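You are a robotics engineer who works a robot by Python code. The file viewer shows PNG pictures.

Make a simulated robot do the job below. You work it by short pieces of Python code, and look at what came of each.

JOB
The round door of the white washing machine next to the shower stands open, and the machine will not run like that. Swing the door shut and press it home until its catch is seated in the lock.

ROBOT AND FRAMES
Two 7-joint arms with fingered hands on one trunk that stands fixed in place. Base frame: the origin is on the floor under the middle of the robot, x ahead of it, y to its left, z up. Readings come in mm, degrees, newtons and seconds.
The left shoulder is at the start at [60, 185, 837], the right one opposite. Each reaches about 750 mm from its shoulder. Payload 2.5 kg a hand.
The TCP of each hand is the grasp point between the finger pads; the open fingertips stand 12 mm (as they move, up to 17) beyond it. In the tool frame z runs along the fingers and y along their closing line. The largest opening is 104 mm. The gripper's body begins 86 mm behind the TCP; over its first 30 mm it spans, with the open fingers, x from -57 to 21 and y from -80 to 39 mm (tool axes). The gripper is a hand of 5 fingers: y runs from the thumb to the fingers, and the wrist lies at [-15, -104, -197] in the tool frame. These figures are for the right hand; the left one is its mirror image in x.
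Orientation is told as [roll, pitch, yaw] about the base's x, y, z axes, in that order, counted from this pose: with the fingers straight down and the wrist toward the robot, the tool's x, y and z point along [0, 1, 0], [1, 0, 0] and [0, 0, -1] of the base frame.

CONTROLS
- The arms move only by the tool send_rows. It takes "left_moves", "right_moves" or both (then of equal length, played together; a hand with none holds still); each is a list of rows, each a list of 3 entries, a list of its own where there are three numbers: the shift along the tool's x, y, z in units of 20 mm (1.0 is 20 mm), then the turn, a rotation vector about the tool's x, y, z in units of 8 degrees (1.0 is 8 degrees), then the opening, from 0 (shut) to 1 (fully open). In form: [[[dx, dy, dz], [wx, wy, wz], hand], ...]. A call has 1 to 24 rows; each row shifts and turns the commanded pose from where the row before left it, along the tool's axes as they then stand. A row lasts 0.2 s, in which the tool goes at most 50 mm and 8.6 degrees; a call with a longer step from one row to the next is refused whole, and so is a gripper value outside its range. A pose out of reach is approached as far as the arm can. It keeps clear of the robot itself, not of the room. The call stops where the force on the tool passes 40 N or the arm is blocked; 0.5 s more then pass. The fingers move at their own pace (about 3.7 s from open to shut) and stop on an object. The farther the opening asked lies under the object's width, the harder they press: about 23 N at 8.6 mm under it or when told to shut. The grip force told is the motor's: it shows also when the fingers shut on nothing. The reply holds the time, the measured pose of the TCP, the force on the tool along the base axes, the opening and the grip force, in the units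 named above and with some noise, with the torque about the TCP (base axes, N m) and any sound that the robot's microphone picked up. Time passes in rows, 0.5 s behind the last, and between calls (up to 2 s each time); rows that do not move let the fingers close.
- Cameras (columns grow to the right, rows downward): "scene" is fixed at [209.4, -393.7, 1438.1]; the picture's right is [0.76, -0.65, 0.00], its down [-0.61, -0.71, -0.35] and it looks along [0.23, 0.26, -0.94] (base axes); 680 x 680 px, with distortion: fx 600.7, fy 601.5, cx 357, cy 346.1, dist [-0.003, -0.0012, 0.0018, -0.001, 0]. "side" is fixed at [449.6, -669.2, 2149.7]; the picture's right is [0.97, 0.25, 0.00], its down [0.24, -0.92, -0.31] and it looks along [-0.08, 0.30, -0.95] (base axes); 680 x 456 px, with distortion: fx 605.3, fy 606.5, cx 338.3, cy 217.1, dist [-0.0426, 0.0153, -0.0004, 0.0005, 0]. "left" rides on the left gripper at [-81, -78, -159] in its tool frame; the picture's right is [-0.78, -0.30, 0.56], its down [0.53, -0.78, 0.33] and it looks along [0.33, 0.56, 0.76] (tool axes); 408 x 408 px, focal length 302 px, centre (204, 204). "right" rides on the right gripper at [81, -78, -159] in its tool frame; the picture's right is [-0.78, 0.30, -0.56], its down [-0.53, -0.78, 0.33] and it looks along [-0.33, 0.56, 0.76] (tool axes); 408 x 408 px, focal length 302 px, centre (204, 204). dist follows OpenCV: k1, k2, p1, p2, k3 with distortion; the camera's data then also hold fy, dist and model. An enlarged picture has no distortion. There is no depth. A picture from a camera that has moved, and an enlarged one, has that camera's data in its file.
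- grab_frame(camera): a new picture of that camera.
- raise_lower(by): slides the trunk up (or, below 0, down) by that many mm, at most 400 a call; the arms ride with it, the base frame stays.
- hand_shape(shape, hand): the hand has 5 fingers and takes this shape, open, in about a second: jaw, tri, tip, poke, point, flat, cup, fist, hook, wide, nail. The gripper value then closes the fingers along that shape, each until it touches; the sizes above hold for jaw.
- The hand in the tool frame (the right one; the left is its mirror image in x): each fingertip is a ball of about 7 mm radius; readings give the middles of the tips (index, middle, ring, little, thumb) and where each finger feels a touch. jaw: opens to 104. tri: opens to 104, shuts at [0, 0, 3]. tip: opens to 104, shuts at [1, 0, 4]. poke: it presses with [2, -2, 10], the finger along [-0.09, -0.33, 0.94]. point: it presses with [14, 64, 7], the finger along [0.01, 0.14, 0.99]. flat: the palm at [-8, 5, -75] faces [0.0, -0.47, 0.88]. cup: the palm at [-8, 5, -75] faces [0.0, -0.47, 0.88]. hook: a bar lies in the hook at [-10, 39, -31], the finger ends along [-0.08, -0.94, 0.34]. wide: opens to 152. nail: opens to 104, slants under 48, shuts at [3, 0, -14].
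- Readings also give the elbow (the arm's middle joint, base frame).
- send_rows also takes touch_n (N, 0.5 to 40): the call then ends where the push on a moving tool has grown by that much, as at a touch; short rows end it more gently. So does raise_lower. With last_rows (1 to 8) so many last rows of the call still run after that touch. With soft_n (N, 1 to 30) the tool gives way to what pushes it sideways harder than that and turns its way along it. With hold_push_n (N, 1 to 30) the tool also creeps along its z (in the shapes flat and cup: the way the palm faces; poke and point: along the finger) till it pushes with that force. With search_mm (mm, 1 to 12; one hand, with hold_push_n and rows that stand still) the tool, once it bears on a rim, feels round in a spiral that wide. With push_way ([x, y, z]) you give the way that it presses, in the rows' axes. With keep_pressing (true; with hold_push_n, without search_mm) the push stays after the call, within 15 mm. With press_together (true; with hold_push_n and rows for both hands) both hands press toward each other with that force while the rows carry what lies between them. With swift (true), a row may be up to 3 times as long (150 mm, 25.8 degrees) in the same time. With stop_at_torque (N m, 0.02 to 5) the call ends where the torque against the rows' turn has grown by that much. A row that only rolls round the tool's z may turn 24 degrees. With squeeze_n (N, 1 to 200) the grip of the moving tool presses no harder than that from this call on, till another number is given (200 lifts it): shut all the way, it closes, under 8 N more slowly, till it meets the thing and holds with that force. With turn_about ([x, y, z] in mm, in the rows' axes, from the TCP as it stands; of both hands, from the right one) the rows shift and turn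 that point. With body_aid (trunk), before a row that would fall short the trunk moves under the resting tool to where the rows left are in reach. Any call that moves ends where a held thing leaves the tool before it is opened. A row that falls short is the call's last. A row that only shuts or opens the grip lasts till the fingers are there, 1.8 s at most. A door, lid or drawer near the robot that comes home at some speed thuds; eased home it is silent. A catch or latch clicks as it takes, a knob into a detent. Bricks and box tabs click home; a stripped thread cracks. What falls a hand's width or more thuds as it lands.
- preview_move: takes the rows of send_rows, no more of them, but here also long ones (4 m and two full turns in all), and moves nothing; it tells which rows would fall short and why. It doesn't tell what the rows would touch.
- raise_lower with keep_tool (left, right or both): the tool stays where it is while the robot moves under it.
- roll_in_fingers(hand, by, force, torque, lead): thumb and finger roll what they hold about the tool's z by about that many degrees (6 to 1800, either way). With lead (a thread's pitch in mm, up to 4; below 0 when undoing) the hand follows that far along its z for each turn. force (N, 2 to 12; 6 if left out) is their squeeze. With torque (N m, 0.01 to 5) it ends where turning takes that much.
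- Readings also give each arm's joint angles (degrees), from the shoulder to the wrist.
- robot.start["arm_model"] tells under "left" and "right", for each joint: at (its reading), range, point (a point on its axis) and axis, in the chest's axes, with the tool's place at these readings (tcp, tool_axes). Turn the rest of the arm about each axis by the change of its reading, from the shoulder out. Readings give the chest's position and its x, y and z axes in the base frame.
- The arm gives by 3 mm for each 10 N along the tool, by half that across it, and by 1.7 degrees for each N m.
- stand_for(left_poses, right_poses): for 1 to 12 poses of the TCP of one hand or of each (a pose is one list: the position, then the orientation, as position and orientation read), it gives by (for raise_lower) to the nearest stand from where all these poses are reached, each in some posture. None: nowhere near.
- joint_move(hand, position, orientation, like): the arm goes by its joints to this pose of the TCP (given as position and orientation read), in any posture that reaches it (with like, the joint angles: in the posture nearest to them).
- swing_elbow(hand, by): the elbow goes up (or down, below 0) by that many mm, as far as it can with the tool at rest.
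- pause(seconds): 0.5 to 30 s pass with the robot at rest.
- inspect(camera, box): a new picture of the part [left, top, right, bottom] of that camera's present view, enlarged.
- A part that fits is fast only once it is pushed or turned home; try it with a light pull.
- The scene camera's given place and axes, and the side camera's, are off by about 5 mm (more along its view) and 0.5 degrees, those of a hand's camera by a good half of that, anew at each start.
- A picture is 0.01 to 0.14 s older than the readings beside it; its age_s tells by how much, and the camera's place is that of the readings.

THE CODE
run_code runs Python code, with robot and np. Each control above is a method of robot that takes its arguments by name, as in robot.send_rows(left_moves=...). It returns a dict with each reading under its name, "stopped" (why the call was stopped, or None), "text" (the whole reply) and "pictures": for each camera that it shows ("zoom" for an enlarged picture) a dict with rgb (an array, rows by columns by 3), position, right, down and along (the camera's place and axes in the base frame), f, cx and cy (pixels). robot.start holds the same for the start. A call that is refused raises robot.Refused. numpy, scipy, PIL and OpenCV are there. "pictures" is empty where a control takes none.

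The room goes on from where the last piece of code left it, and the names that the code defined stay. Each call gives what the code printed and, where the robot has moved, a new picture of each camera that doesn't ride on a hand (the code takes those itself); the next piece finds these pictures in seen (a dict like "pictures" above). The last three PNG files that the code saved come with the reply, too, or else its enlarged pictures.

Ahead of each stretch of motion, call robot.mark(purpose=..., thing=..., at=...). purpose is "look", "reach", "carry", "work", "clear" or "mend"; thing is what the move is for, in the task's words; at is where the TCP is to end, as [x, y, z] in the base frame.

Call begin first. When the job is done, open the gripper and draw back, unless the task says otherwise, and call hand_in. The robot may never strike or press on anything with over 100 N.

Request:
begin()

```text
The code runs in /workdir/runs/start0.
clock: 0.0
left_position: [459.3, -40.7, 769.5]
left_orientation: [0.1, 0.1, 0.0]
left_contact_force: [-1.4, -0.7, -0.3]
left_wrist_torque: [0.01, 0.01, 0.0]
left_gripper_width: 103.5
left_grasp_force: 0.1
left_shape: jaw
left_fingertips: [[-6.1, 58.0, 2.8], [11.5, 58.7, 4.4], [28.1, 60.2, -0.6], [43.7, 57.4, -18.9], [-0.8, -59.5, 2.3]]
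left_joint angles: [86.3, 4.7, -57.0, 95.7, 47.4, -115.4, 68.6]
left_elbow: [330.5, 190.6, 831.1]
right_position: [293.8, -362.7, 700.7]
right_orientation: [0.0, 0.1, 0.0]
right_contact_force: [-0.4, 0.9, 0.3]
right_wrist_torque: [-0.01, -0.03, 0.0]
right_gripper_width: 103.9
right_grasp_force: 0.0
right_shape: jaw
right_fingertips: [[6.2, 58.1, 3.7], [-11.3, 59.4, 3.9], [-28.9, 59.0, 0.2], [-43.0, 56.7, -19.5], [-0.6, -58.7, 2.1]]
right_joint angles: [-33.8, 60.1, 70.7, 135.3, 81.5, -94.9, 16.5]
right_elbow: [-1.0, -428.2, 736.1]
trunk travel left (down, up): [-392.0, 458.0]
chest position: [2.7, -0.8, 836.4]
chest axes: [[1.0, 0.0, -0.0027], [0.0, 1.0, 0.002], [0.0027, -0.002, 1.0]]
at 0 s; pictures: scene, side
```

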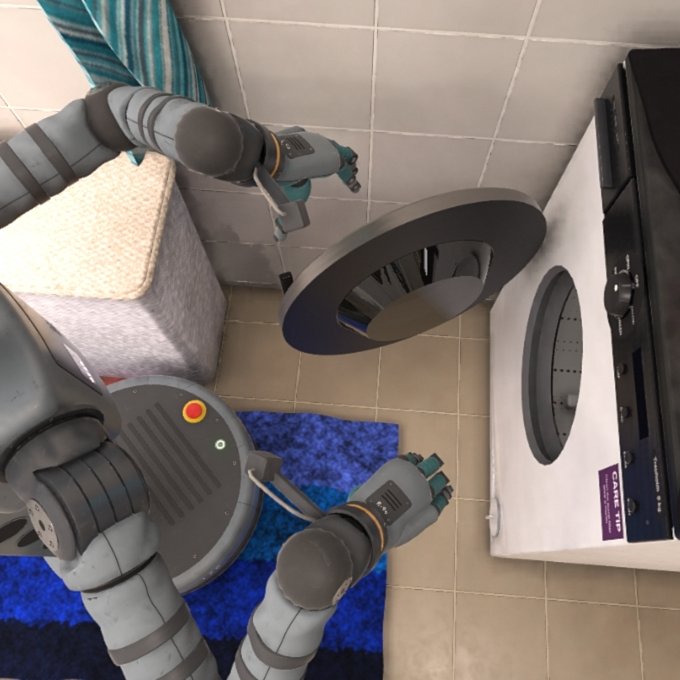

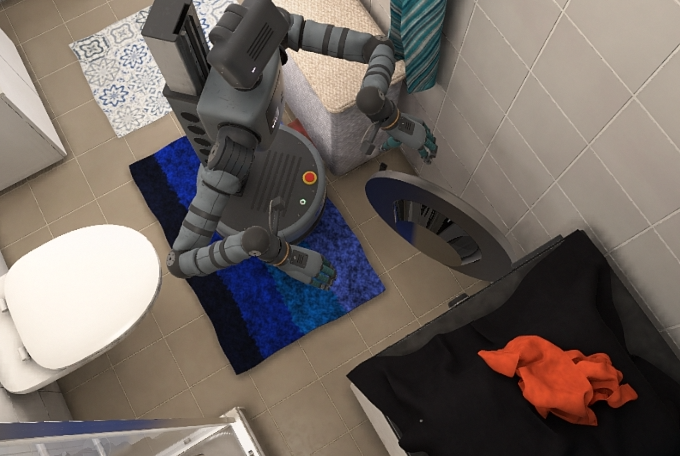

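```python
from PIL import Image
import json
print(robot.start.keys())
for k,p in robot.start['pictures'].items():
    print(k,{a:(b if a!='rgb' else b.shape) for a,b in p.items()})
print(json.dumps(robot.start['arm_model'],default=str))
def save(p,name,scale=1):
    im=Image.fromarray(np.asarray(p['rgb']).astype(np.uint8))
    if scale!=1: im=im.resize((int(im.width*scale),int(im.height*scale)),Image.LANCZOS)
    im.save(name)
z1=robot.inspect(camera='scene',box=[260,140,600,480])['pictures']['zoom']
z2=robot.inspect(camera='side',box=[340,110,560,330])['pictures']['zoom']
for z in (z1,z2): print({a:(b if a!='rgb' else b.shape) for a,b in z.items()})
save(z1,'z1.png');save(z2,'z2.png')
```

```text
dict_keys(['stopped', 'text', 'clock', 'left_position', 'left_orientation', 'left_contact_force', 'left_wrist_torque', 'left_gripper_width', 'left_grasp_force', 'left_shape', 'left_fingertips', 'left_joint angles', 'left_elbow', 'right_position', 'right_orientation', 'right_contact_force', 'right_wrist_torque', 'right_gripper_width', 'right_grasp_force', 'right_shape', 'right_fingertips', 'right_joint angles', 'right_elbow', 'trunk travel left (down, up)', 'chest position', 'chest axes', 'pictures', 'arm_model'])
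scene {'position': array([ 209.4, -393.7, 1438.1]), 'right': array([ 0.7596, -0.6504,  0.    ]), 'down': array([-0.61  , -0.7125, -0.3468]), 'along': array([ 0.2255,  0.2634, -0.9379]), 'f': 600.7, 'cx': 357.0, 'cy': 346.1, 'fy': 601.5, 'dist': array([-0.003 , -0.0012,  0.0018, -0.001 ,  0.    ]), 'model': 'radial', 'age_s': 0.047, 'rgb': (680, 680, 3)}
right {'position': array([ 215.3, -280.9,  859.5]), 'right': array([ 0.2971, -0.7756,  0.5568]), 'down': array([-0.7769, -0.5355, -0.3313]), 'along': array([ 0.5552, -0.3341, -0.7617]), 'f': 301.7, 'cx': 204.0, 'cy': 204.0, 'age_s': 0.042, 'rgb': (408, 408, 3)}
left {'position': array([ 378.8, -122.1,  929.8]), 'right': array([-0.2971, -0.776 , -0.5565]), 'down': array([-0.7776,  0.5348, -0.3306]), 'along': array([ 0.5542,  0.3344, -0.7623]), 'f': 301.7, 'cx': 204.0, 'cy': 204.0, 'age_s': 0.023, 'rgb': (408, 408, 3)}
side {'position': array([ 449.6, -669.2, 2149.7]), 'right': array([0.9684, 0.2493, 0.    ]), 'down': array([ 0.2371, -0.9211, -0.3087]), 'along': array([-0.077 ,  0.299 , -0.9512]), 'f': 605.3, 'cx': 338.3, 'cy': 217.1, 'fy': 606.5, 'dist': array([-0.0426,  0.0153, -0.0004,  0.0005,  0.    ]), 'model': 'radial', 'age_s': 0.101, 'rgb': (456, 680, 3)}
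{"left": {"at": [86.32, 4.74, -57.03, 95.71, 47.41, -115.42, 68.56], "range": [[-66.0, 170.0], [-23.0, 147.0], [-147.0, 147.0], [2.0, 144.0], [-164.0, 164.0], [-115.0, 115.0], [-172.0, 172.0]], "point": [[57.7, 126.5, -0.1], [57.7, 186.7, -0.3], [138.3, 193.4, -5.2], [328.3, 192.3, -6.0], [348.6, 123.8, 38.2], [349.1, -21.7, 132.5], [382.4, -21.9, 88.8]], "axis": [[0.0, -1.0, 0.002], [0.0615, 0.002, 0.9981], [-0.9947, -0.0825, 0.0615], [-0.0067, -0.5441, -0.839], [-0.0031, 0.839, -0.5441], [-0.7408, -0.3674, -0.5624], [-0.6054, 0.0024, 0.7959]], "slides": [false, false, false, false, false, false, false], "tcp": [454.5, -37.3, -64.2], "tool_axes": [[-0.0002, 1.0, -0.0031], [1.0, 0.0002, 0.0045], [0.0045, -0.0031, -1.0]]}, "right": {"at": [-33.77, 60.1, 70.72, 135.25, 81.51, -94.92, 16.46], "range": [[-66.0, 170.0], [-23.0, 147.0], [-147.0, 147.0], [2.0, 144.0], [-164.0, 164.0], [-115.0, 115.0], [-172.0, 172.0]], "point": [[57.7, -123.1, 0.4], [57.7, -183.3, 0.5], [35.4, -253.6, -33.0], [-2.2, -427.0, -101.1], [62.0, -422.6, -47.2], [184.9, -373.0, 64.7], [218.2, -373.2, 20.9]], "axis": [[0.0, -1.0, 0.002], [-0.8328, 0.0011, 0.5536], [-0.276, -0.8677, -0.4134], [-0.6276, -0.1631, 0.7612], [0.7085, 0.2857, 0.6453], [0.2265, -0.9581, 0.1754], [0.6052, -0.0027, -0.7961]], "slides": [false, false, false, false, false, false, false], "tcp": [290.1, -358.7, -132.2], "tool_axes": [[-0.001, 1.0, -0.0042], [1.0, 0.0011, 0.0042], [0.0042, -0.0042, -1.0]]}}
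{'position': array([ 209.4, -393.7, 1438.1]), 'right': array([ 0.7596, -0.6504,  0.    ]), 'down': array([-0.61  , -0.7125, -0.3468]), 'along': array([ 0.2255,  0.2634, -0.9379]), 'f': 1197.9, 'cx': 193.5, 'cy': 412.9, 'age_s': 0.047, 'rgb': (680, 680, 3)}
{'position': array([ 449.6, -669.2, 2149.7]), 'right': array([0.9684, 0.2493, 0.    ]), 'down': array([ 0.2371, -0.9211, -0.3087]), 'along': array([-0.077 ,  0.299 , -0.9512]), 'f': 1247.3, 'cx': 108.2, 'cy': 221.5, 'age_s': 0.101, 'rgb': (455, 680, 3)}
at 0 s; pictures: z1.png, z2.png
```

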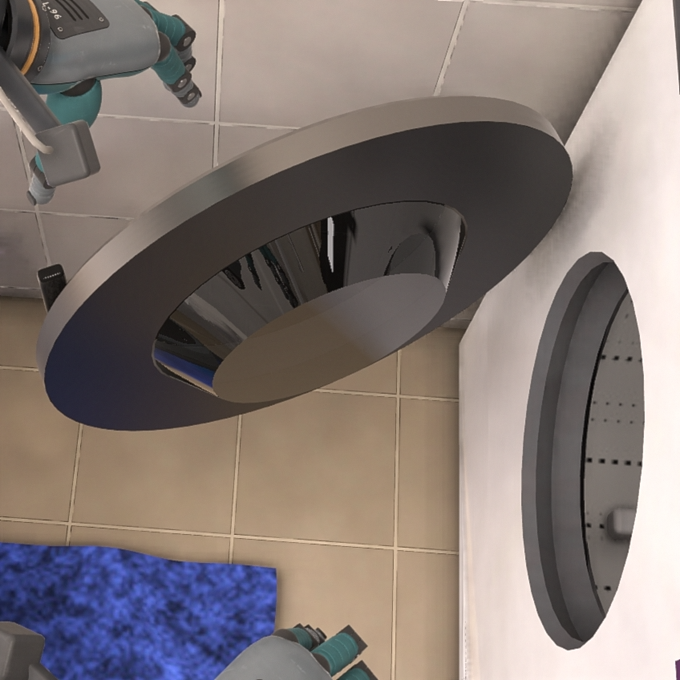

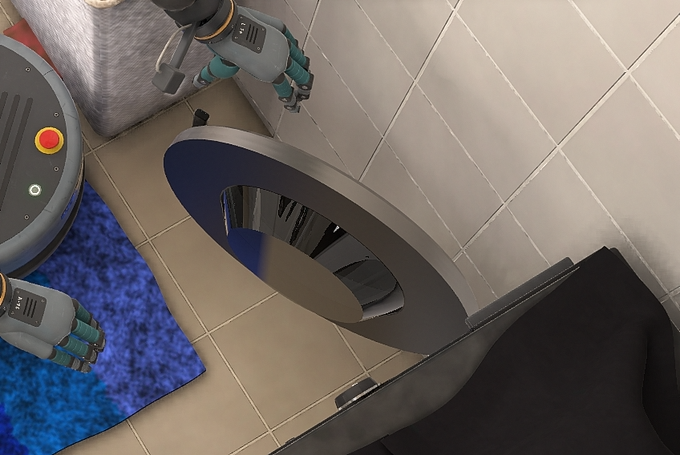

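```python
L0=robot.grab_frame(camera='left')['pictures']['left']
R0=robot.grab_frame(camera='right')['pictures']['right']
save(L0,'l.png',2);save(R0,'r.png',2)
S0=robot.start['pictures']['scene'];D0=robot.start['pictures']['side']
save(S0,'s.png',2)
```

```text
at 0 s; pictures: l.png, r.png, s.png
```

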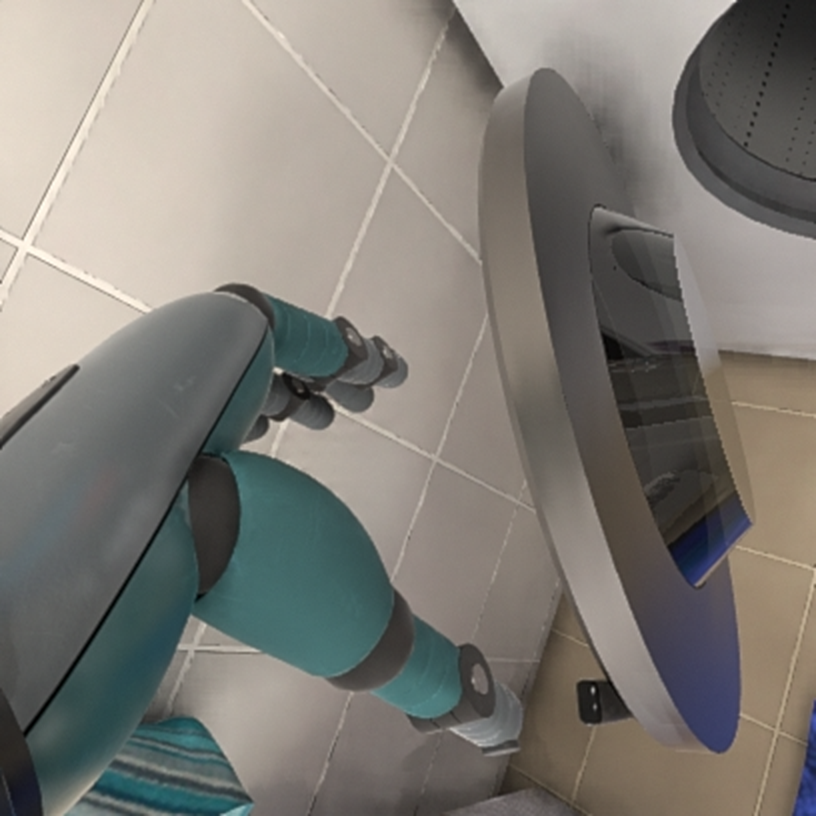

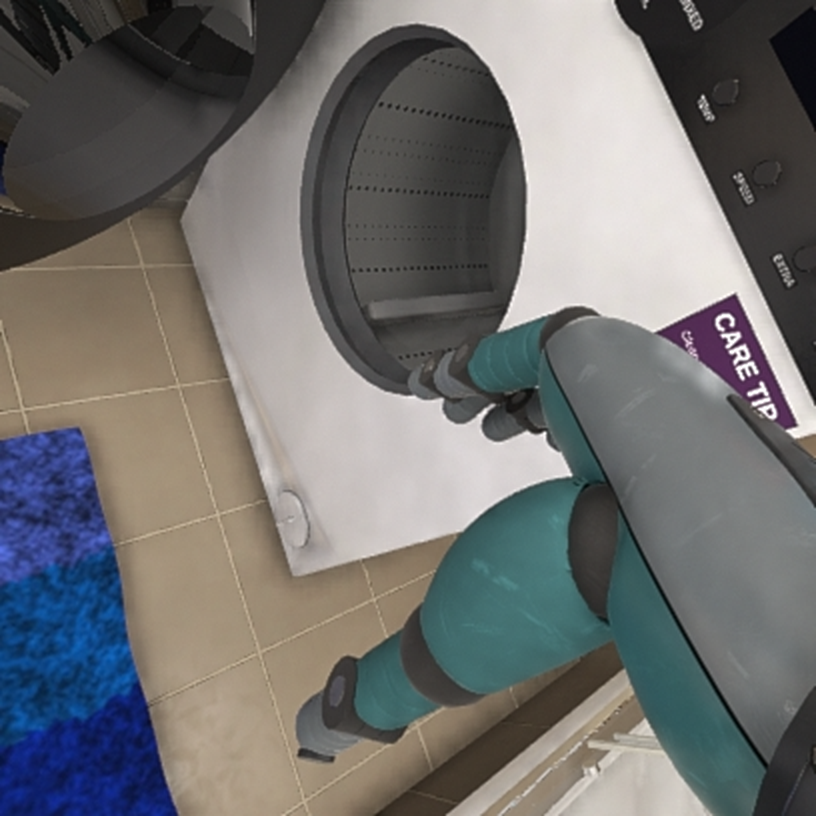

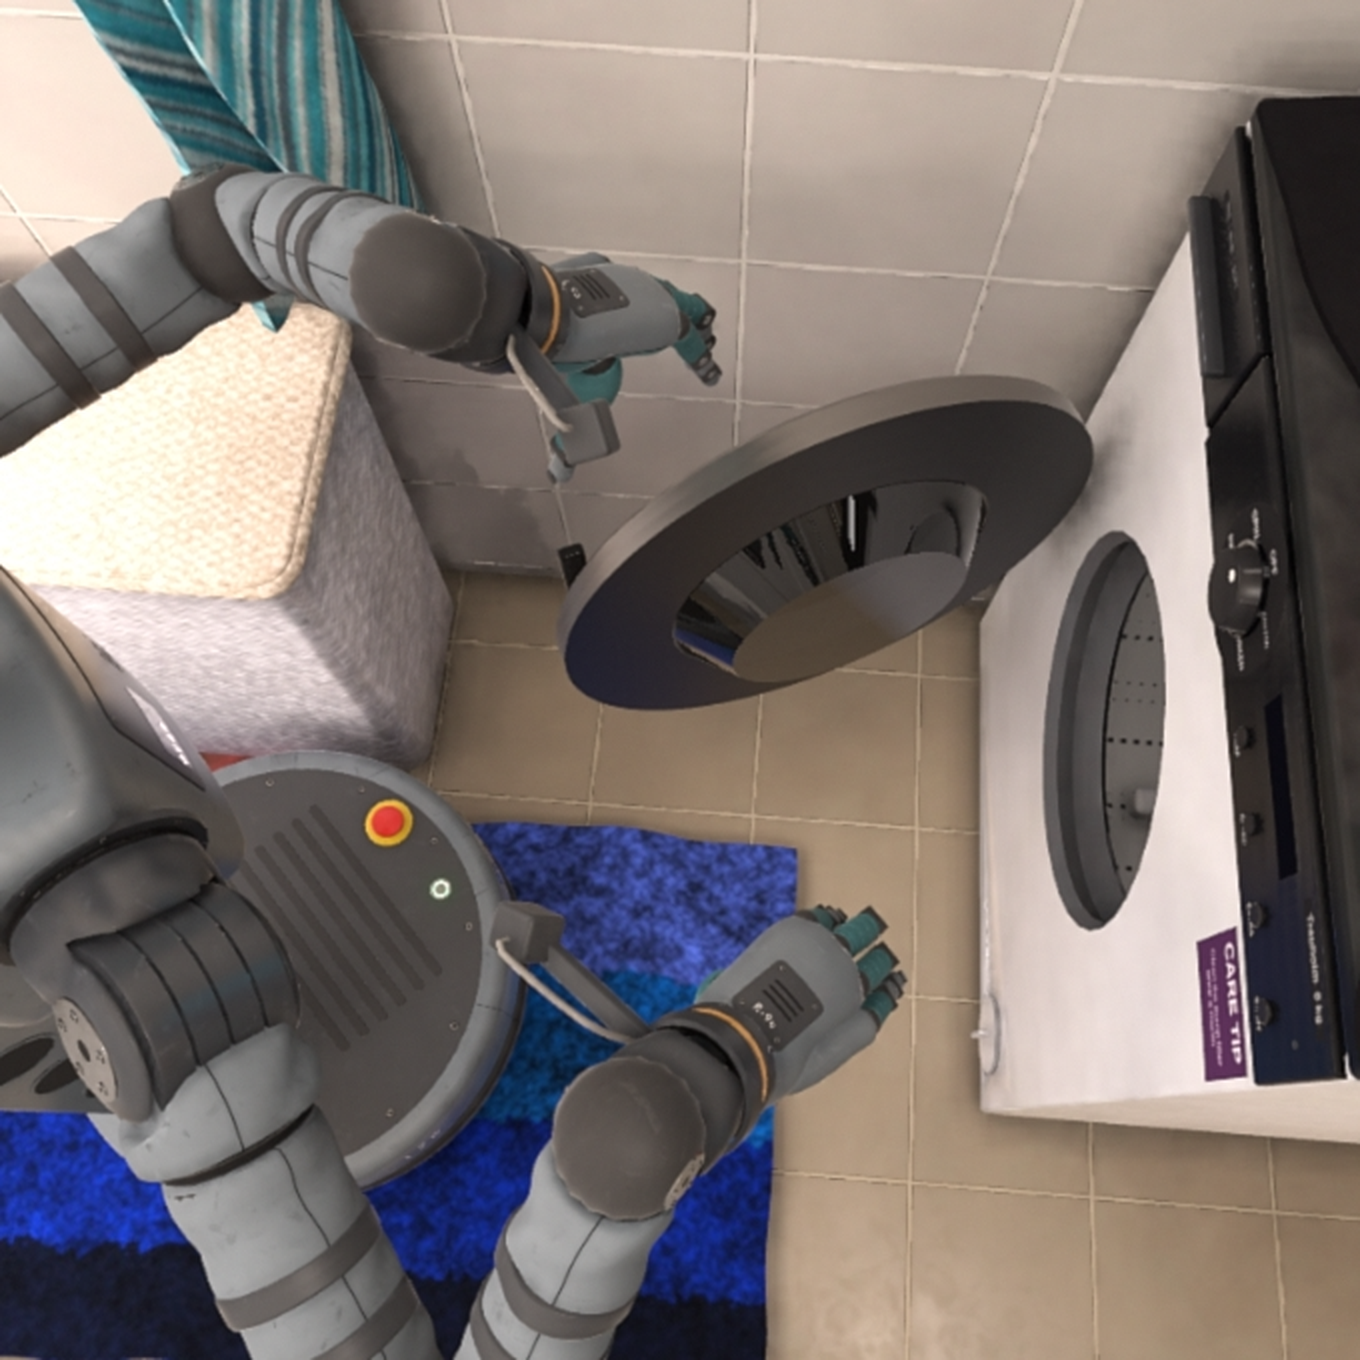

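```python
import cv2
from scipy.optimize import least_squares
from scipy.spatial.transform import Rotation as Rot
def KD(c):
    K=np.array([[c['f'],0,c['cx']],[0,c.get('fy',c['f']),c['cy']],[0,0,1.]]);return K,np.array(c.get('dist',np.zeros(5)),float)
def Rm(c): return np.array([c['right'],c['down'],c['along']],float)
def proj(c,P):
    P=np.atleast_2d(np.array(P,float));Q=(P-c['position'])@Rm(c).T;K,d=KD(c)
    return cv2.projectPoints(Q,np.zeros(3),np.zeros(3),K,d)[0].reshape(-1,2)
def ray(c,uv):
    K,d=KD(c);x=cv2.undistortPoints(np.array([[uv]],float),K,d)[0,0]
    v=np.array([x[0],x[1],1])@Rm(c);return np.array(c['position'],float),v/np.linalg.norm(v)
def tri(obs):
    A=np.zeros((3,3));b=np.zeros(3)
    for c,uv in obs:
        o,v=ray(c,uv);M=np.eye(3)-np.outer(v,v);A+=M;b+=M@o
    P=np.linalg.solve(A,b);return P.round(1),[np.round(proj(c,P)[0]-uv,1) for c,uv in obs]
def onz(c,uv,z):
    o,v=ray(c,uv);return (o+v*(z-o[2])/v[2]).round(1)
h=lambda *a:(a[0]/2,a[1]/2)
print('corner R',tri([(S0,h(981,1110)),(R0,h(293,575))]))
print('corner L',tri([(S0,h(980,620)),(R0,h(182,220))]))
print('handle top',tri([(z1,(50,272)),(z2,(202,114)),(L0,h(588,702))]))
print('sticker',tri([(S0,h(1234,927)),(R0,h(735,294))]),tri([(S0,h(1246,1077)),(R0,h(797,425))]))
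print('top corner L',tri([(S0,h(1258,102)),(z2,(607,248))]))
print('top corner R',tri([(S0,h(1352,1076)),(D0,(347,376))]))
print('wall floor',onz(S0,h(460,572),0),onz(S0,h(560,578),0),onz(S0,h(975,606),0),onz(z2,(240,85),0),onz(z2,(272,135),0))
print('hamper',onz(S0,h(455,600),0),onz(S0,h(428,765),0), tri([(S0,h(290,592)),(D0,(333,113))]))
def circ(p,n=720):
    t=np.linspace(0,2*np.pi,n);u=np.array([np.cos(p[3]),np.sin(p[3]),0])
    return p[:3]+p[4]*(np.outer(np.cos(t),u)+np.outer(np.sin(t),[0,0,1]))
def fit(obs,p0):
    def res(p):
        C=circ(p,4000);r=[]
        for c,pts in obs:
            U=proj(c,C)
            for q in pts: r.append(np.min(np.linalg.norm(U-q,axis=1))*600/c['f'])
        return np.array(r)
    s=least_squares(res,p0,x_scale=[10,10,10,.05,10],diff_step=1e-3);return s.x,res(s.x)
o=[(z1,[(572,175),(560,143),(520,125),(470,122),(400,133),(300,165),(200,214),(120,270),(70,320),(45,375),(55,410),(110,430),(200,422),(540,245),(500,288)]),
(z2,[(164,165),(175,143),(200,138),(250,149),(300,172),(350,201),(400,240),(450,290),(185,210),(230,252),(400,350)]),
(L0,[h(*q) for q in [(540,68),(526,130),(535,250),(560,390),(600,520),(650,660),(690,730),(720,752),(740,700),(735,600),(590,120)]])]
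door,r=fit(o,np.array([520,-180,480,-0.5,230.]));print(door,np.degrees(door[3]),r.round(1))
o2=[(z1,[(598,252),(560,290),(535,370),(523,470),(530,570),(550,635),(572,649),(610,610),(635,520),(645,420),(635,315)]),(R0,[h(*q) for q in [(415,24),(350,62),(315,140),(301,210),(312,295),(350,365),(400,392),(526,190),(510,100),(470,45),(515,295)]])]
hole,r=fit(o2,np.array([600,-520,480,0.8,150.]));print(hole,np.degrees(hole[3]),r.round(1))
```

```text
corner R (array([ 448.9, -559.6,   62.7]), [array([ 0.3, -0.9]), array([0. , 0.8])])
corner L (array([ 860.9, -156.6,   46.6]), [array([2. , 2.9]), array([-2.1, -2.3])])
handle top (array([404.8,  -5.1, 602.4]), [array([9.2, 4.1]), array([-2.7, -0.3]), array([-6.7,  2.8])])
sticker (array([ 518.6, -507.7,  720.9]), [array([0.2, 2. ]), array([-0.6, -1.9])]) (array([ 460.3, -566.9,  720.6]), [array([-0. ,  0.6]), array([-0.2, -0.6])])
top corner L (array([ 877.8, -151.8,  849.7]), [array([1.2, 1.7]), array([ 0.5, -2.4])])
top corner R (array([ 456., -583.,  826.]), [array([ 2. , 12.4]), array([ 4.3, -3.2])])
wall floor [409.9 358.1   0. ] [505.1 264.9   0. ] [ 893.8 -121.    -0. ] [448.2 329.3   0. ] [527.6 245.5   0. ]
hamper [380.8 329.5   0. ] [221.4 168.9   0. ] (array([219.6, 156.1, 527.6]), [array([2. , 0.9]), array([-0.4, -1.1])])
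[ 5.83433761e+02 -1.21140331e+02  4.91061509e+02 -3.48467132e-01
  2.35628880e+02] -19.965695949021985 [0.5 3.8 4.7 5.  4.8 4.9 5.2 5.4 6.3 6.6 5.4 0.4 2.3 0.9 0.3 2.5 0.4 1.4
 2.2 2.1 2.6 2.6 4.4 1.3 2.1 1.1 3.2 7.2 4.5 0.4 3.  0.2 1.  3.4 0.8 1.2
 0.4]
[ 659.36451012 -364.39519957  477.16408682    0.77739761  161.39539966] 44.541602177165736 [6.8 3.9 2.6 2.1 0.2 0.3 1.6 0.2 0.2 0.4 0.7 1.2 1.4 4.1 0.3 0.6 0.6 0.4
 1.6 0.9 1.4 2.4]
at 0 s; pictures: none, as the robot has not moved
```

```python
def overlay(c,curves,name,scale=1,pts=()):
    im=np.ascontiguousarray(np.asarray(c['rgb']).astype(np.uint8));im=cv2.resize(im,None,fx=scale,fy=scale,interpolation=cv2.INTER_CUBIC)
    cols=[(255,0,0),(0,255,0),(0,160,255),(255,255,0),(255,0,255)]
    for i,C in enumerate(curves):
        U=(proj(c,C)+.5)*scale-.5
        for u in U[::4]:
            if np.all(np.abs(u)<5000): cv2.circle(im,tuple(int(round(a)) for a in u),1,cols[i%5],-1)
    for P in pts:
        u=(proj(c,P)[0]+.5)*scale-.5;cv2.circle(im,tuple(int(round(a)) for a in u),4,(255,0,255),1)
    Image.fromarray(im).save(name)
def fit(obs,p0):
    def res(p):
        u=np.array([np.cos(p[3]),np.sin(p[3]),0]);r=[]
        C=circ(p,720)
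        for c,pts in obs:
            U=proj(c,C);A=U[:-1];B=U[1:];d=B-A
            for q in pts:
                t=np.clip(((q-A)*d).sum(1)/(d*d).sum(1),0,1);e=q-(A+d*t[:,None]);k=np.argmin((e*e).sum(1))
                r.append((d[k,0]*e[k,1]-d[k,1]*e[k,0])/np.linalg.norm(d[k])*600/c['f'])
        return np.array(r)
    s=least_squares(res,p0,x_scale=[10,10,10,.05,10]);return s.x,res(s.x)
door,r=fit(o,door);print(door.round(2),np.degrees(door[3]),r.round(1))
hole,r=fit(o2,hole);print(hole.round(2),np.degrees(hole[3]),r.round(1))
overlay(z1,[circ(door),circ(hole)],'a.png',1.5);overlay(z2,[circ(door),circ(hole)],'b.png',1.5);overlay(L0,[circ(door),circ(hole)],'c.png',2)
```

```text
[ 5.8351e+02 -1.2115e+02  4.9086e+02 -3.5000e-01  2.3574e+02] -19.96503041008227 [ 0.5  3.8  4.7  5.   4.8  4.9  5.2  5.5  6.3  6.6  5.4  0.3 -2.4 -1.
  0.2 -2.6 -0.4  1.4  2.2  2.1  2.6  2.5  4.4 -1.3 -2.2  1.1 -3.2 -7.2
 -4.5 -0.3 -3.   0.1 -1.  -3.4 -0.9  1.2  0.4]
[ 659.65 -364.42  476.87    0.78  161.53] 44.5328144745845 [-6.7 -3.9 -2.7 -2.1 -0.3  0.3  1.6  0.3  0.3 -0.3 -0.6  1.2  1.5  4.1
 -0.2 -0.5 -0.6  0.4  1.5 -0.9  1.4 -2.5]
at 0 s; pictures: a.png, b.png, c.png
```

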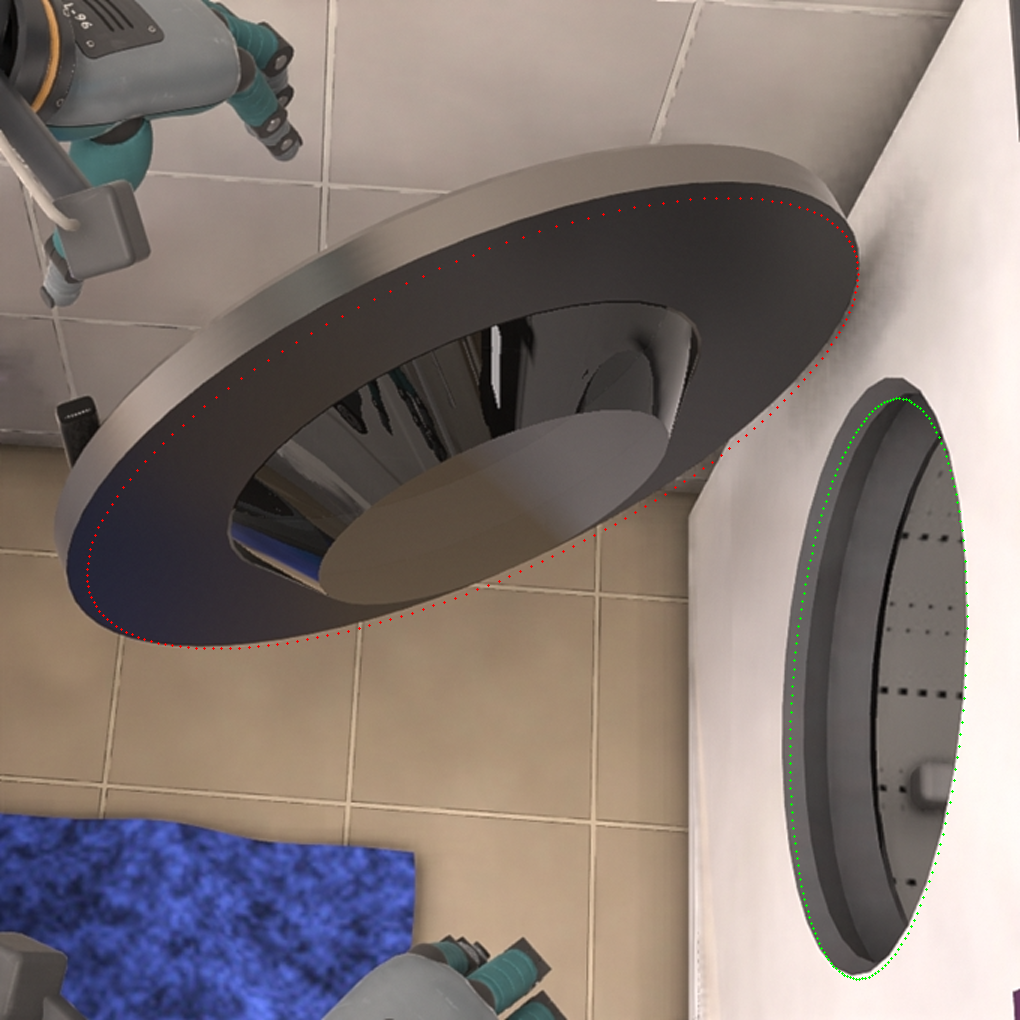

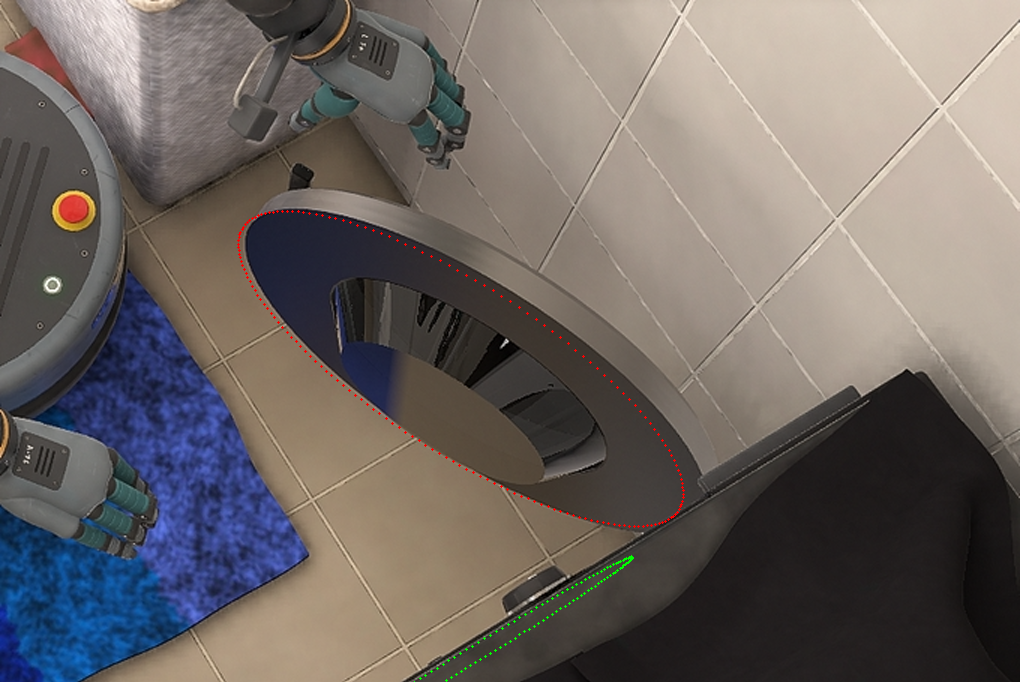

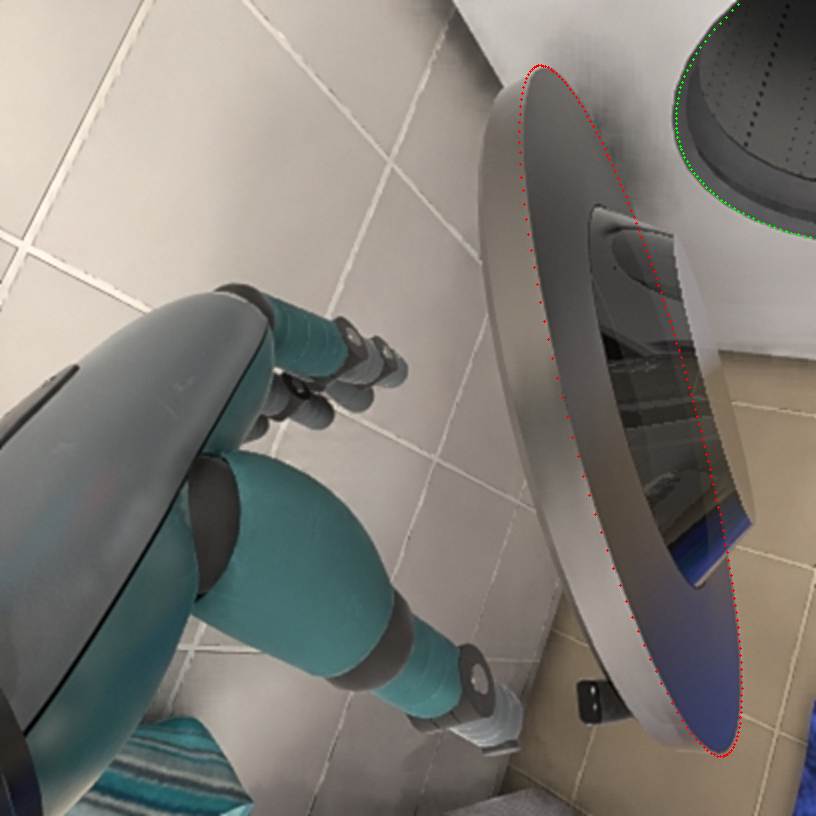

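```python
za=robot.inspect(camera='scene',box=[250,210,370,330])['pictures']['zoom']
zb=robot.inspect(camera='side',box=[345,120,455,200])['pictures']['zoom']
zc=robot.inspect(camera='left',box=[270,290,380,400])['pictures']['zoom']
for z,n in((za,'a'),(zb,'b'),(zc,'c')):
    im=(255*(np.asarray(z['rgb'])/255.)**0.6).astype(np.uint8);Image.fromarray(im).save(n+'.png');print(im.shape,z['f'],z['cx'],z['cy'])
```

```text
(680, 680, 3) 3401.0 605.8 770.9
(455, 680, 3) 3442.7 -11.7 552.3
(408, 408, 3) 1119.0 -244.8 -319.0
at 0 s; pictures: a.png, b.png, c.png
```

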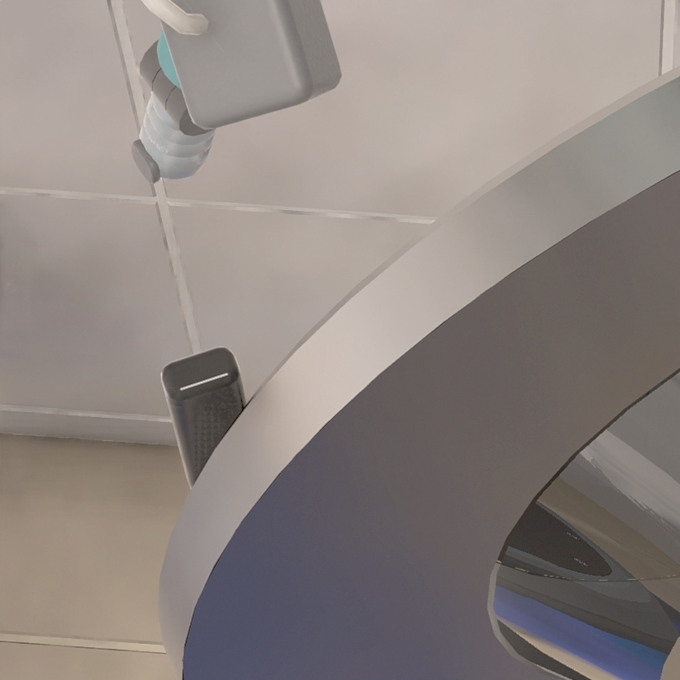

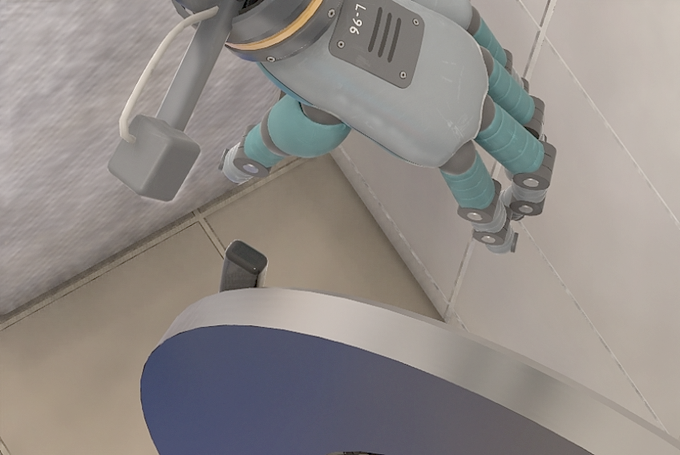

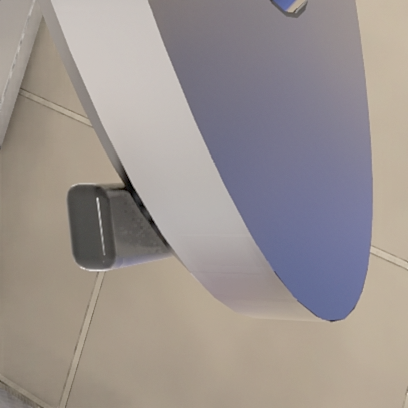

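```python
grp={id(S0):0,id(z1):0,id(za):0,id(D0):1,id(z2):1,id(zb):1,id(L0):2,id(zc):2,id(R0):3}
def adj(c,x,g=None):
    g=grp[id(c)] if g is None else g
    d=x[6*g:6*g+6];R=Rot.from_rotvec(np.radians(d[3:])).as_matrix();n=dict(c)
    n['position']=np.array(c['position'])+d[:3]
    for k in('right','down','along'): n[k]=R@np.array(c[k])
    return n
def cres(p,obs,x):
    r=[];C=circ(p,360)
    for c,pts in obs:
        U=proj(adj(c,x),C);A=U[:-1];d=U[1:]-A
        for q in pts:
            t=np.clip(((q-A)*d).sum(1)/(d*d).sum(1),0,1);e=q-(A+d*t[:,None]);k=np.argmin((e*e).sum(1))
            r.append((d[k,0]*e[k,1]-d[k,1]*e[k,0])/np.linalg.norm(d[k])*min(1,600/c['f']))
    return np.array(r)
oA=o+[(za,[(183,660),(215,562),(300,447),(400,357),(500,282),(600,216),(678,172)]),(zb,[(141,385),(160,344),(230,325),(330,336),(430,366),(530,410),(155,452)]),(zc,[(150,2),(200,135),(275,270),(333,321),(372,200),(357,2)])]
oH=o2+[(L0,[h(*q) for q in [(735,2),(690,55),(672,115),(690,172),(750,220),(812,238)]])]
oO=[(za,[(160,600),(192,488),(245,408),(330,320),(440,226),(560,145),(678,78)]),(zb,[(200,297),(260,288),(350,298),(450,325),(560,372),(660,432)]),(zc,[(50,2),(100,135),(175,255),(240,316)]),(z1,[(460,97),(520,103)]),(L0,[h(*q) for q in [(484,140),(481,220),(500,350),(538,505)]])]
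known=[((399.8,-41.5,767.2),[(za,(178,150)),(zb,(235,168)),(L0,h(497,728))]),((517.3,-46.8,766.7),[(z1,(188,95)),(zb,(502,240)),(L0,h(390,370))]),((351.9,-356.5,697),[(R0,h(427,380))]),((235.1,-363.3,698.6),[(R0,h(322,733))])]
free=[[(za,(200,368)),(zb,(246,256)),(zc,(90,226))],[(S0,h(981,1110)),(R0,h(293,575))],[(S0,h(980,620)),(R0,h(182,220))],[(S0,h(1234,927)),(R0,h(735,294))],[(S0,h(1246,1077)),(R0,h(797,425))],[(S0,h(1258,102)),(z2,(607,248))],[(z1,(276,568)),(z2,(205,371)),(R0,h(80,428))]]
P0=np.concatenate([tri(f)[0] for f in free])
def resall(v):
    x=v[:24];dp=v[24:29];hp=v[29:34];th=v[34];P=v[35:].reshape(-1,3)
    r=[x/np.array([5,5,7,.5,.5,.5]*2+[3,3,3,.3,.3,.3]*2)]
    r.append(cres(dp,oA,x));r.append(cres(hp,oH,x)/2)
    q=dp.copy();q[:2]+=th*np.array([-np.sin(dp[3]),np.cos(dp[3])]);r.append(cres(q,oO,x))
    for K,ob in known:
        for c,uv in ob:r.append((proj(adj(c,x),K)[0]-uv)*min(1,600/c['f'])/2.5)
    for K,ob in zip(P,free):
        for c,uv in ob:r.append((proj(adj(c,x),K)[0]-uv)*min(1,600/c['f']))
    r.append([(dp[2]-hp[2])/2,(P[-1,2]-8)/5])
    return np.concatenate(r)
s=least_squares(resall,np.concatenate([np.zeros(24),door,hole,[25],P0]),loss='soft_l1',x_scale='jac')
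v=s.x;np.set_printoptions(suppress=True,precision=2,linewidth=160)
CX=v[:24];door=v[24:29];hole=v[29:34];TH=v[34];PP=v[35:].reshape(-1,3)
print(CX.reshape(4,6));print(door,np.degrees(door[3]),hole,np.degrees(hole[3]),TH);print(PP);print(np.sqrt(np.mean(s.fun**2)))
u=np.array([np.cos(door[3]),np.sin(door[3]),0]);n=np.array([-u[1],u[0],0])
print('handle in door frame',(PP[0]-door[:3])@u,(PP[0]-door[:3])@n,PP[0,2]-door[2])
q=door.copy();q[:3]+=TH*n
overlay(adj(z1,CX),[circ(door),circ(hole),circ(q)],'a.png',1.5);overlay(adj(z2,CX),[circ(door),circ(hole),circ(q)],'b.png',1.5)
```

```text
[[ 4.02 -2.66 -7.82 -0.41 -0.31 -0.14]
 [-0.51 -1.94 -1.81 -0.17 -0.06  0.06]
 [ 4.04  1.5  -1.19 -0.02 -0.19  0.08]
 [ 3.69 -1.42  0.38  0.09  0.1   0.07]]
[ 599.83 -120.37  464.1    -0.35  247.52] -20.194723759151042 [ 676.32 -368.75  463.89    0.78  166.54] 44.87415493519794 24.1367043649363
[[ 409.34  -13.24  605.96]
 [ 468.8  -580.12    3.09]
 [ 889.14 -158.02   10.25]
 [ 526.84 -514.38  717.44]
 [ 468.05 -574.25  717.18]
 [ 876.02 -161.46  852.94]
 [ 508.99 -225.29    7.8 ]]
0.5492916825792278
handle in door frame -215.75599990628623 34.788200393974755 141.8556140865038
at 0 s; pictures: a.png, b.png
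```

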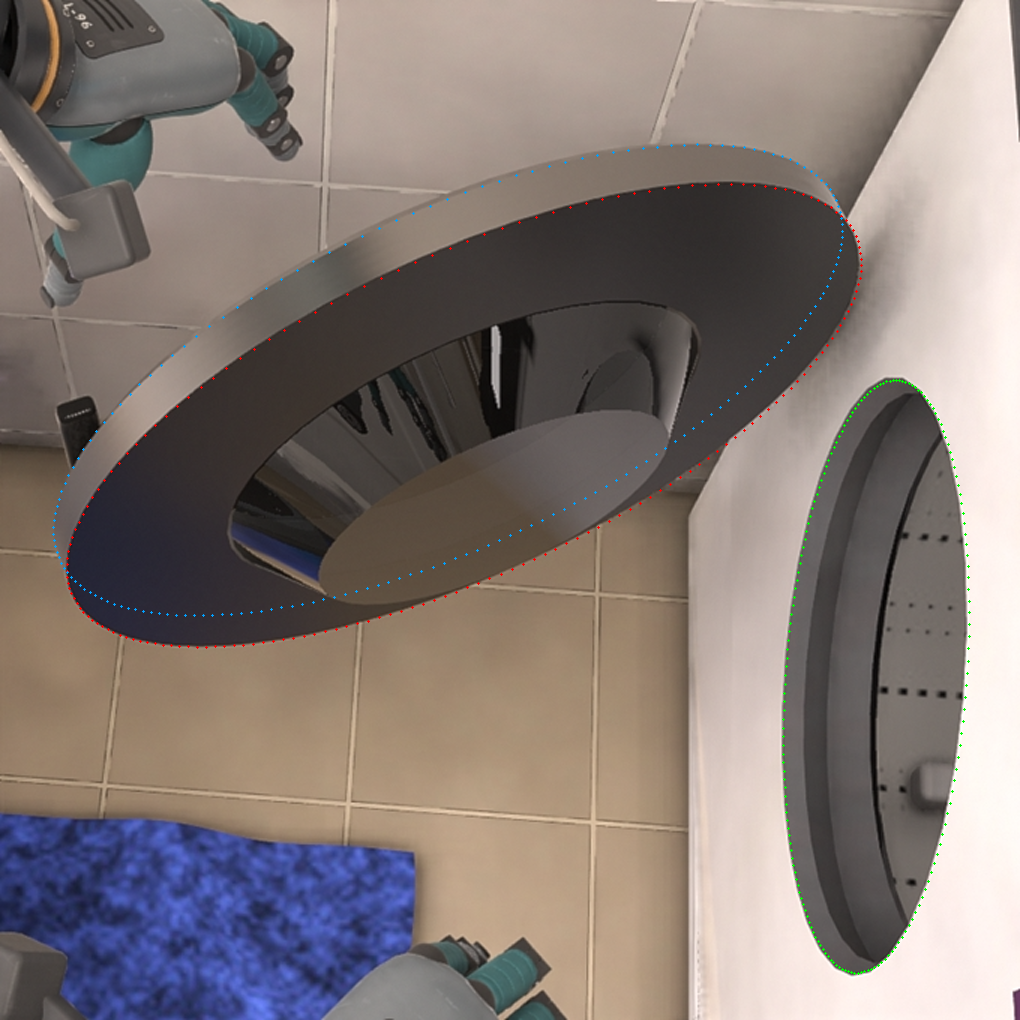

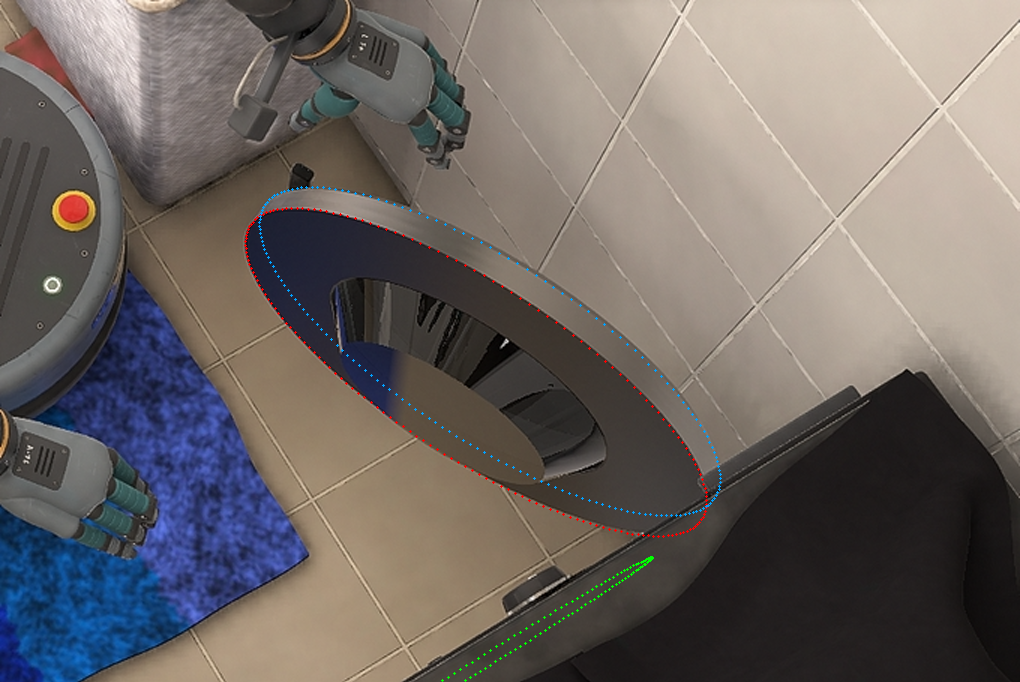

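```python
A=lambda c:adj(c,CX)
print(tri([(A(c),uv) for c,uv in free[0]]))
for pair in ((0,1),(0,2),(1,2)): print(pair,tri([(A(free[0][i][0]),free[0][i][1]) for i in pair]))
for z in (606,560,530):
    print(z,[np.linalg.norm(onz(A(c),a,z)-onz(A(c),b,z)).round(1) for c,a,b in((za,(164,379),(236,359)),(zb,(229,245),(264,267)),(zc,(88,184),(94,270)))],[onz(A(c),uv,z) for c,uv in free[0]])
th0=door[3];th1=hole[3]
U=lambda t:np.array([np.cos(t),np.sin(t),0]);N=lambda t:np.array([-np.sin(t),np.cos(t),0])
Rz=lambda t:Rot.from_euler('z',t).as_matrix()
for gap in (0,4,8):
    c1=hole[:3]+gap*N(th1);R=Rz(th1-th0)[:2,:2]
    Hh=np.linalg.solve(np.eye(2)-R,c1[:2]-R@door[:2]);print(gap,Hh,(Hh-door[:2])@u[:2],(Hh-door[:2])@n[:2])
print('front plane offsets',[(p-hole[:3])@N(th1) for p in PP[1:6]])
print('wall',[onz(A(c),uv,0) for c,uv in((S0,h(460,572)),(S0,h(560,578)),(S0,h(975,606)),(z2,(272,135)))])
print('hamper',onz(A(S0),h(455,600),0),onz(A(S0),h(428,765),0), tri([(A(S0),h(290,592)),(A(D0),(333,113))]))
R00=np.array([[0,1,0],[1,0,0],[0,0,-1.]]).T
def ori2R(o): return Rot.from_euler('xyz',o,degrees=True).as_matrix()@R00
def R2ori(R): return Rot.from_matrix(R@R00.T).as_euler('xyz',degrees=True)
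print(ori2R([0,-40,-45]))
print(robot.stand_for(left_poses=[[520,-455,560,0,-45,-50]])['text'])
print(robot.stand_for(right_poses=[[520,-455,540,0,-40,-45],[470,30,590,0,-40,-40]])['text'])
```

```text
(array([408.8, -13.9, 607. ]), [array([2.5, 2. ]), array([ 1. , -2.2]), array([2. , 1.7])])
(0, 1) (array([408.4, -14.5, 608. ]), [array([2.4, 2.6]), array([ 0.1, -2. ])])
(0, 2) (array([409.1, -12.9, 606. ]), [array([1.6, 0.4]), array([-0.7,  1.6])])
(1, 2) (array([408.9, -13.8, 605.4]), [array([ 1.2, -1.1]), array([3.2, 1. ])])
606 [np.float64(20.1), np.float64(20.2), np.float64(20.6)] [array([408.8, -12.5, 606. ]), array([408.5, -14.7, 606. ]), array([409.4, -13.3, 606. ])]
560 [np.float64(21.2), np.float64(20.8), np.float64(23.5)] [array([419.7,   8.9, 560. ]), array([407.3,   4.9, 560. ]), array([413.2,   2. , 560. ])]
530 [np.float64(21.9), np.float64(21.3), np.float64(25.4)] [array([426.8,  22.8, 530. ]), array([406.5,  17.6, 530. ]), array([415.7,  11.9, 530. ])]
0 [ 832.75 -184.61] 240.77414115431264 20.121357989050793
4 [ 829.11 -185.4 ] 237.63893025278068 18.12135798905074
8 [ 825.48 -186.2 ] 234.5037193512487 16.121357989050782
front plane offsets [np.float64(-3.378446899548059), np.float64(-0.8256091819174242), np.float64(2.252397792129773), np.float64(1.3084889655393412), np.float64(5.992893134886164)]
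wall [array([421.9, 338.4,   0. ]), array([516.3, 246.3,   0. ]), array([ 903.4, -136.8,    0. ]), array([528.2, 235.3,   0. ])]
hamper [392.9 310.1   0. ] [234.4 151.4   0. ] (array([227. , 128.4, 554.9]), [array([-0.8, -0.3]), array([0.1, 0.4])])
[[ 0.71  0.54  0.45]
 [ 0.71 -0.54 -0.45]
 [ 0.    0.64 -0.77]]
by: None
by: None
at 0 s; pictures: scene, side
```

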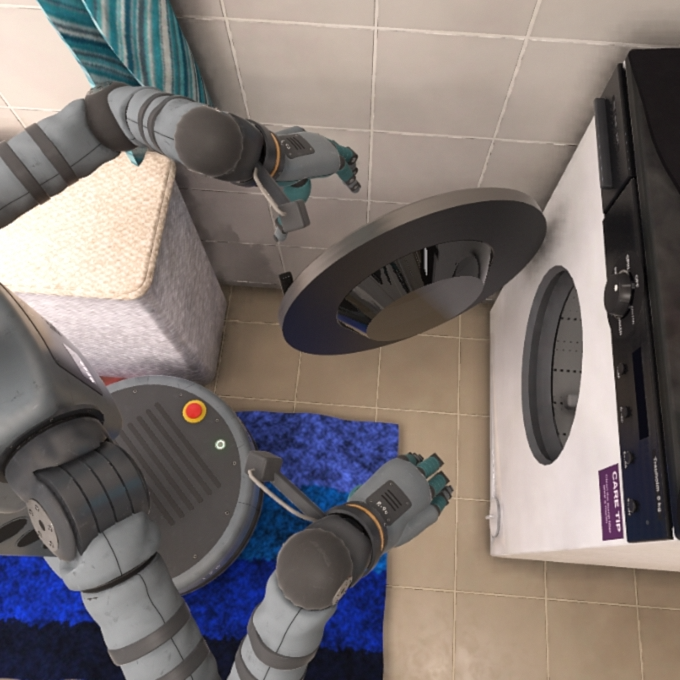

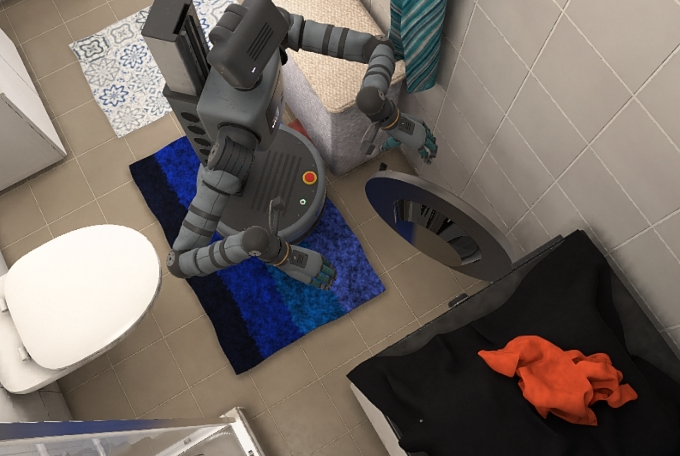

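```python
HG=np.array([829.5,-185.3,0]);UH,NH=238.,18.3
def dpt(th,uu,nn,z):
    t=np.radians(th);return HG+(uu-UH)*U(t)+(nn-NH)*N(t)+[0,0,z]
def sf(hand,p,o):
    return robot.stand_for(**{hand+'_poses':[[float(a) for a in list(p)+list(o)]]}).get('by')
print('end',[(pt,sf('right',dpt(45,-170,55,540),[0,pt,-45])) for pt in(-20,-30,-40)])
for pt in (0,-20,-40):
    for yaw in (-20,-30,-40):
        print('R start',pt,yaw,[sf('right',dpt(-20.2,uu,110,600),[0,pt,yaw]) for uu in(-190,-150,-110)])
for th in (-20,0,10,15,20,25):
    print('L',th,dpt(th,-130,60,620),[sf('left',dpt(th,-130,60,620),[0,pt,yaw]) for pt,yaw in((0,-20),(0,-45),(-20,-45),(-35,-50))])
```

```text
end [(-20, 0.0), (-30, 0.0), (-40, 0.0)]
R start 0 -20 [0.0, 0.0, 100.0]
R start 0 -30 [0.0, 100.0, 100.0]
R start 0 -40 [0.0, 100.0, 100.0]
R start -20 -20 [0.0, 0.0, 0.0]
R start -20 -30 [0.0, 0.0, 0.0]
R start -20 -40 [0.0, 0.0, 100.0]
R start -40 -20 [None, 0.0, 0.0]
R start -40 -30 [None, 0.0, -100.0]
R start -40 -40 [None, None, 0.0]
L -20 [497.96 -20.25 620.  ] [0.0, 0.0, 0.0, 0.0]
L 0 [ 461.5 -143.6  620. ] [0.0, 0.0, 0.0, 0.0]
L 10 [ 459.85 -208.14  620.  ] [0.0, 0.0, 0.0, 0.0]
L 15 [ 463.25 -240.27  620.  ] [None, 0.0, 0.0, 0.0]
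L 20 [ 469.43 -271.98  620.  ] [None, None, 0.0, -100.0]
L 25 [ 478.36 -303.03  620.  ] [None, None, None, -100.0]
at 0 s; pictures: scene, side
```

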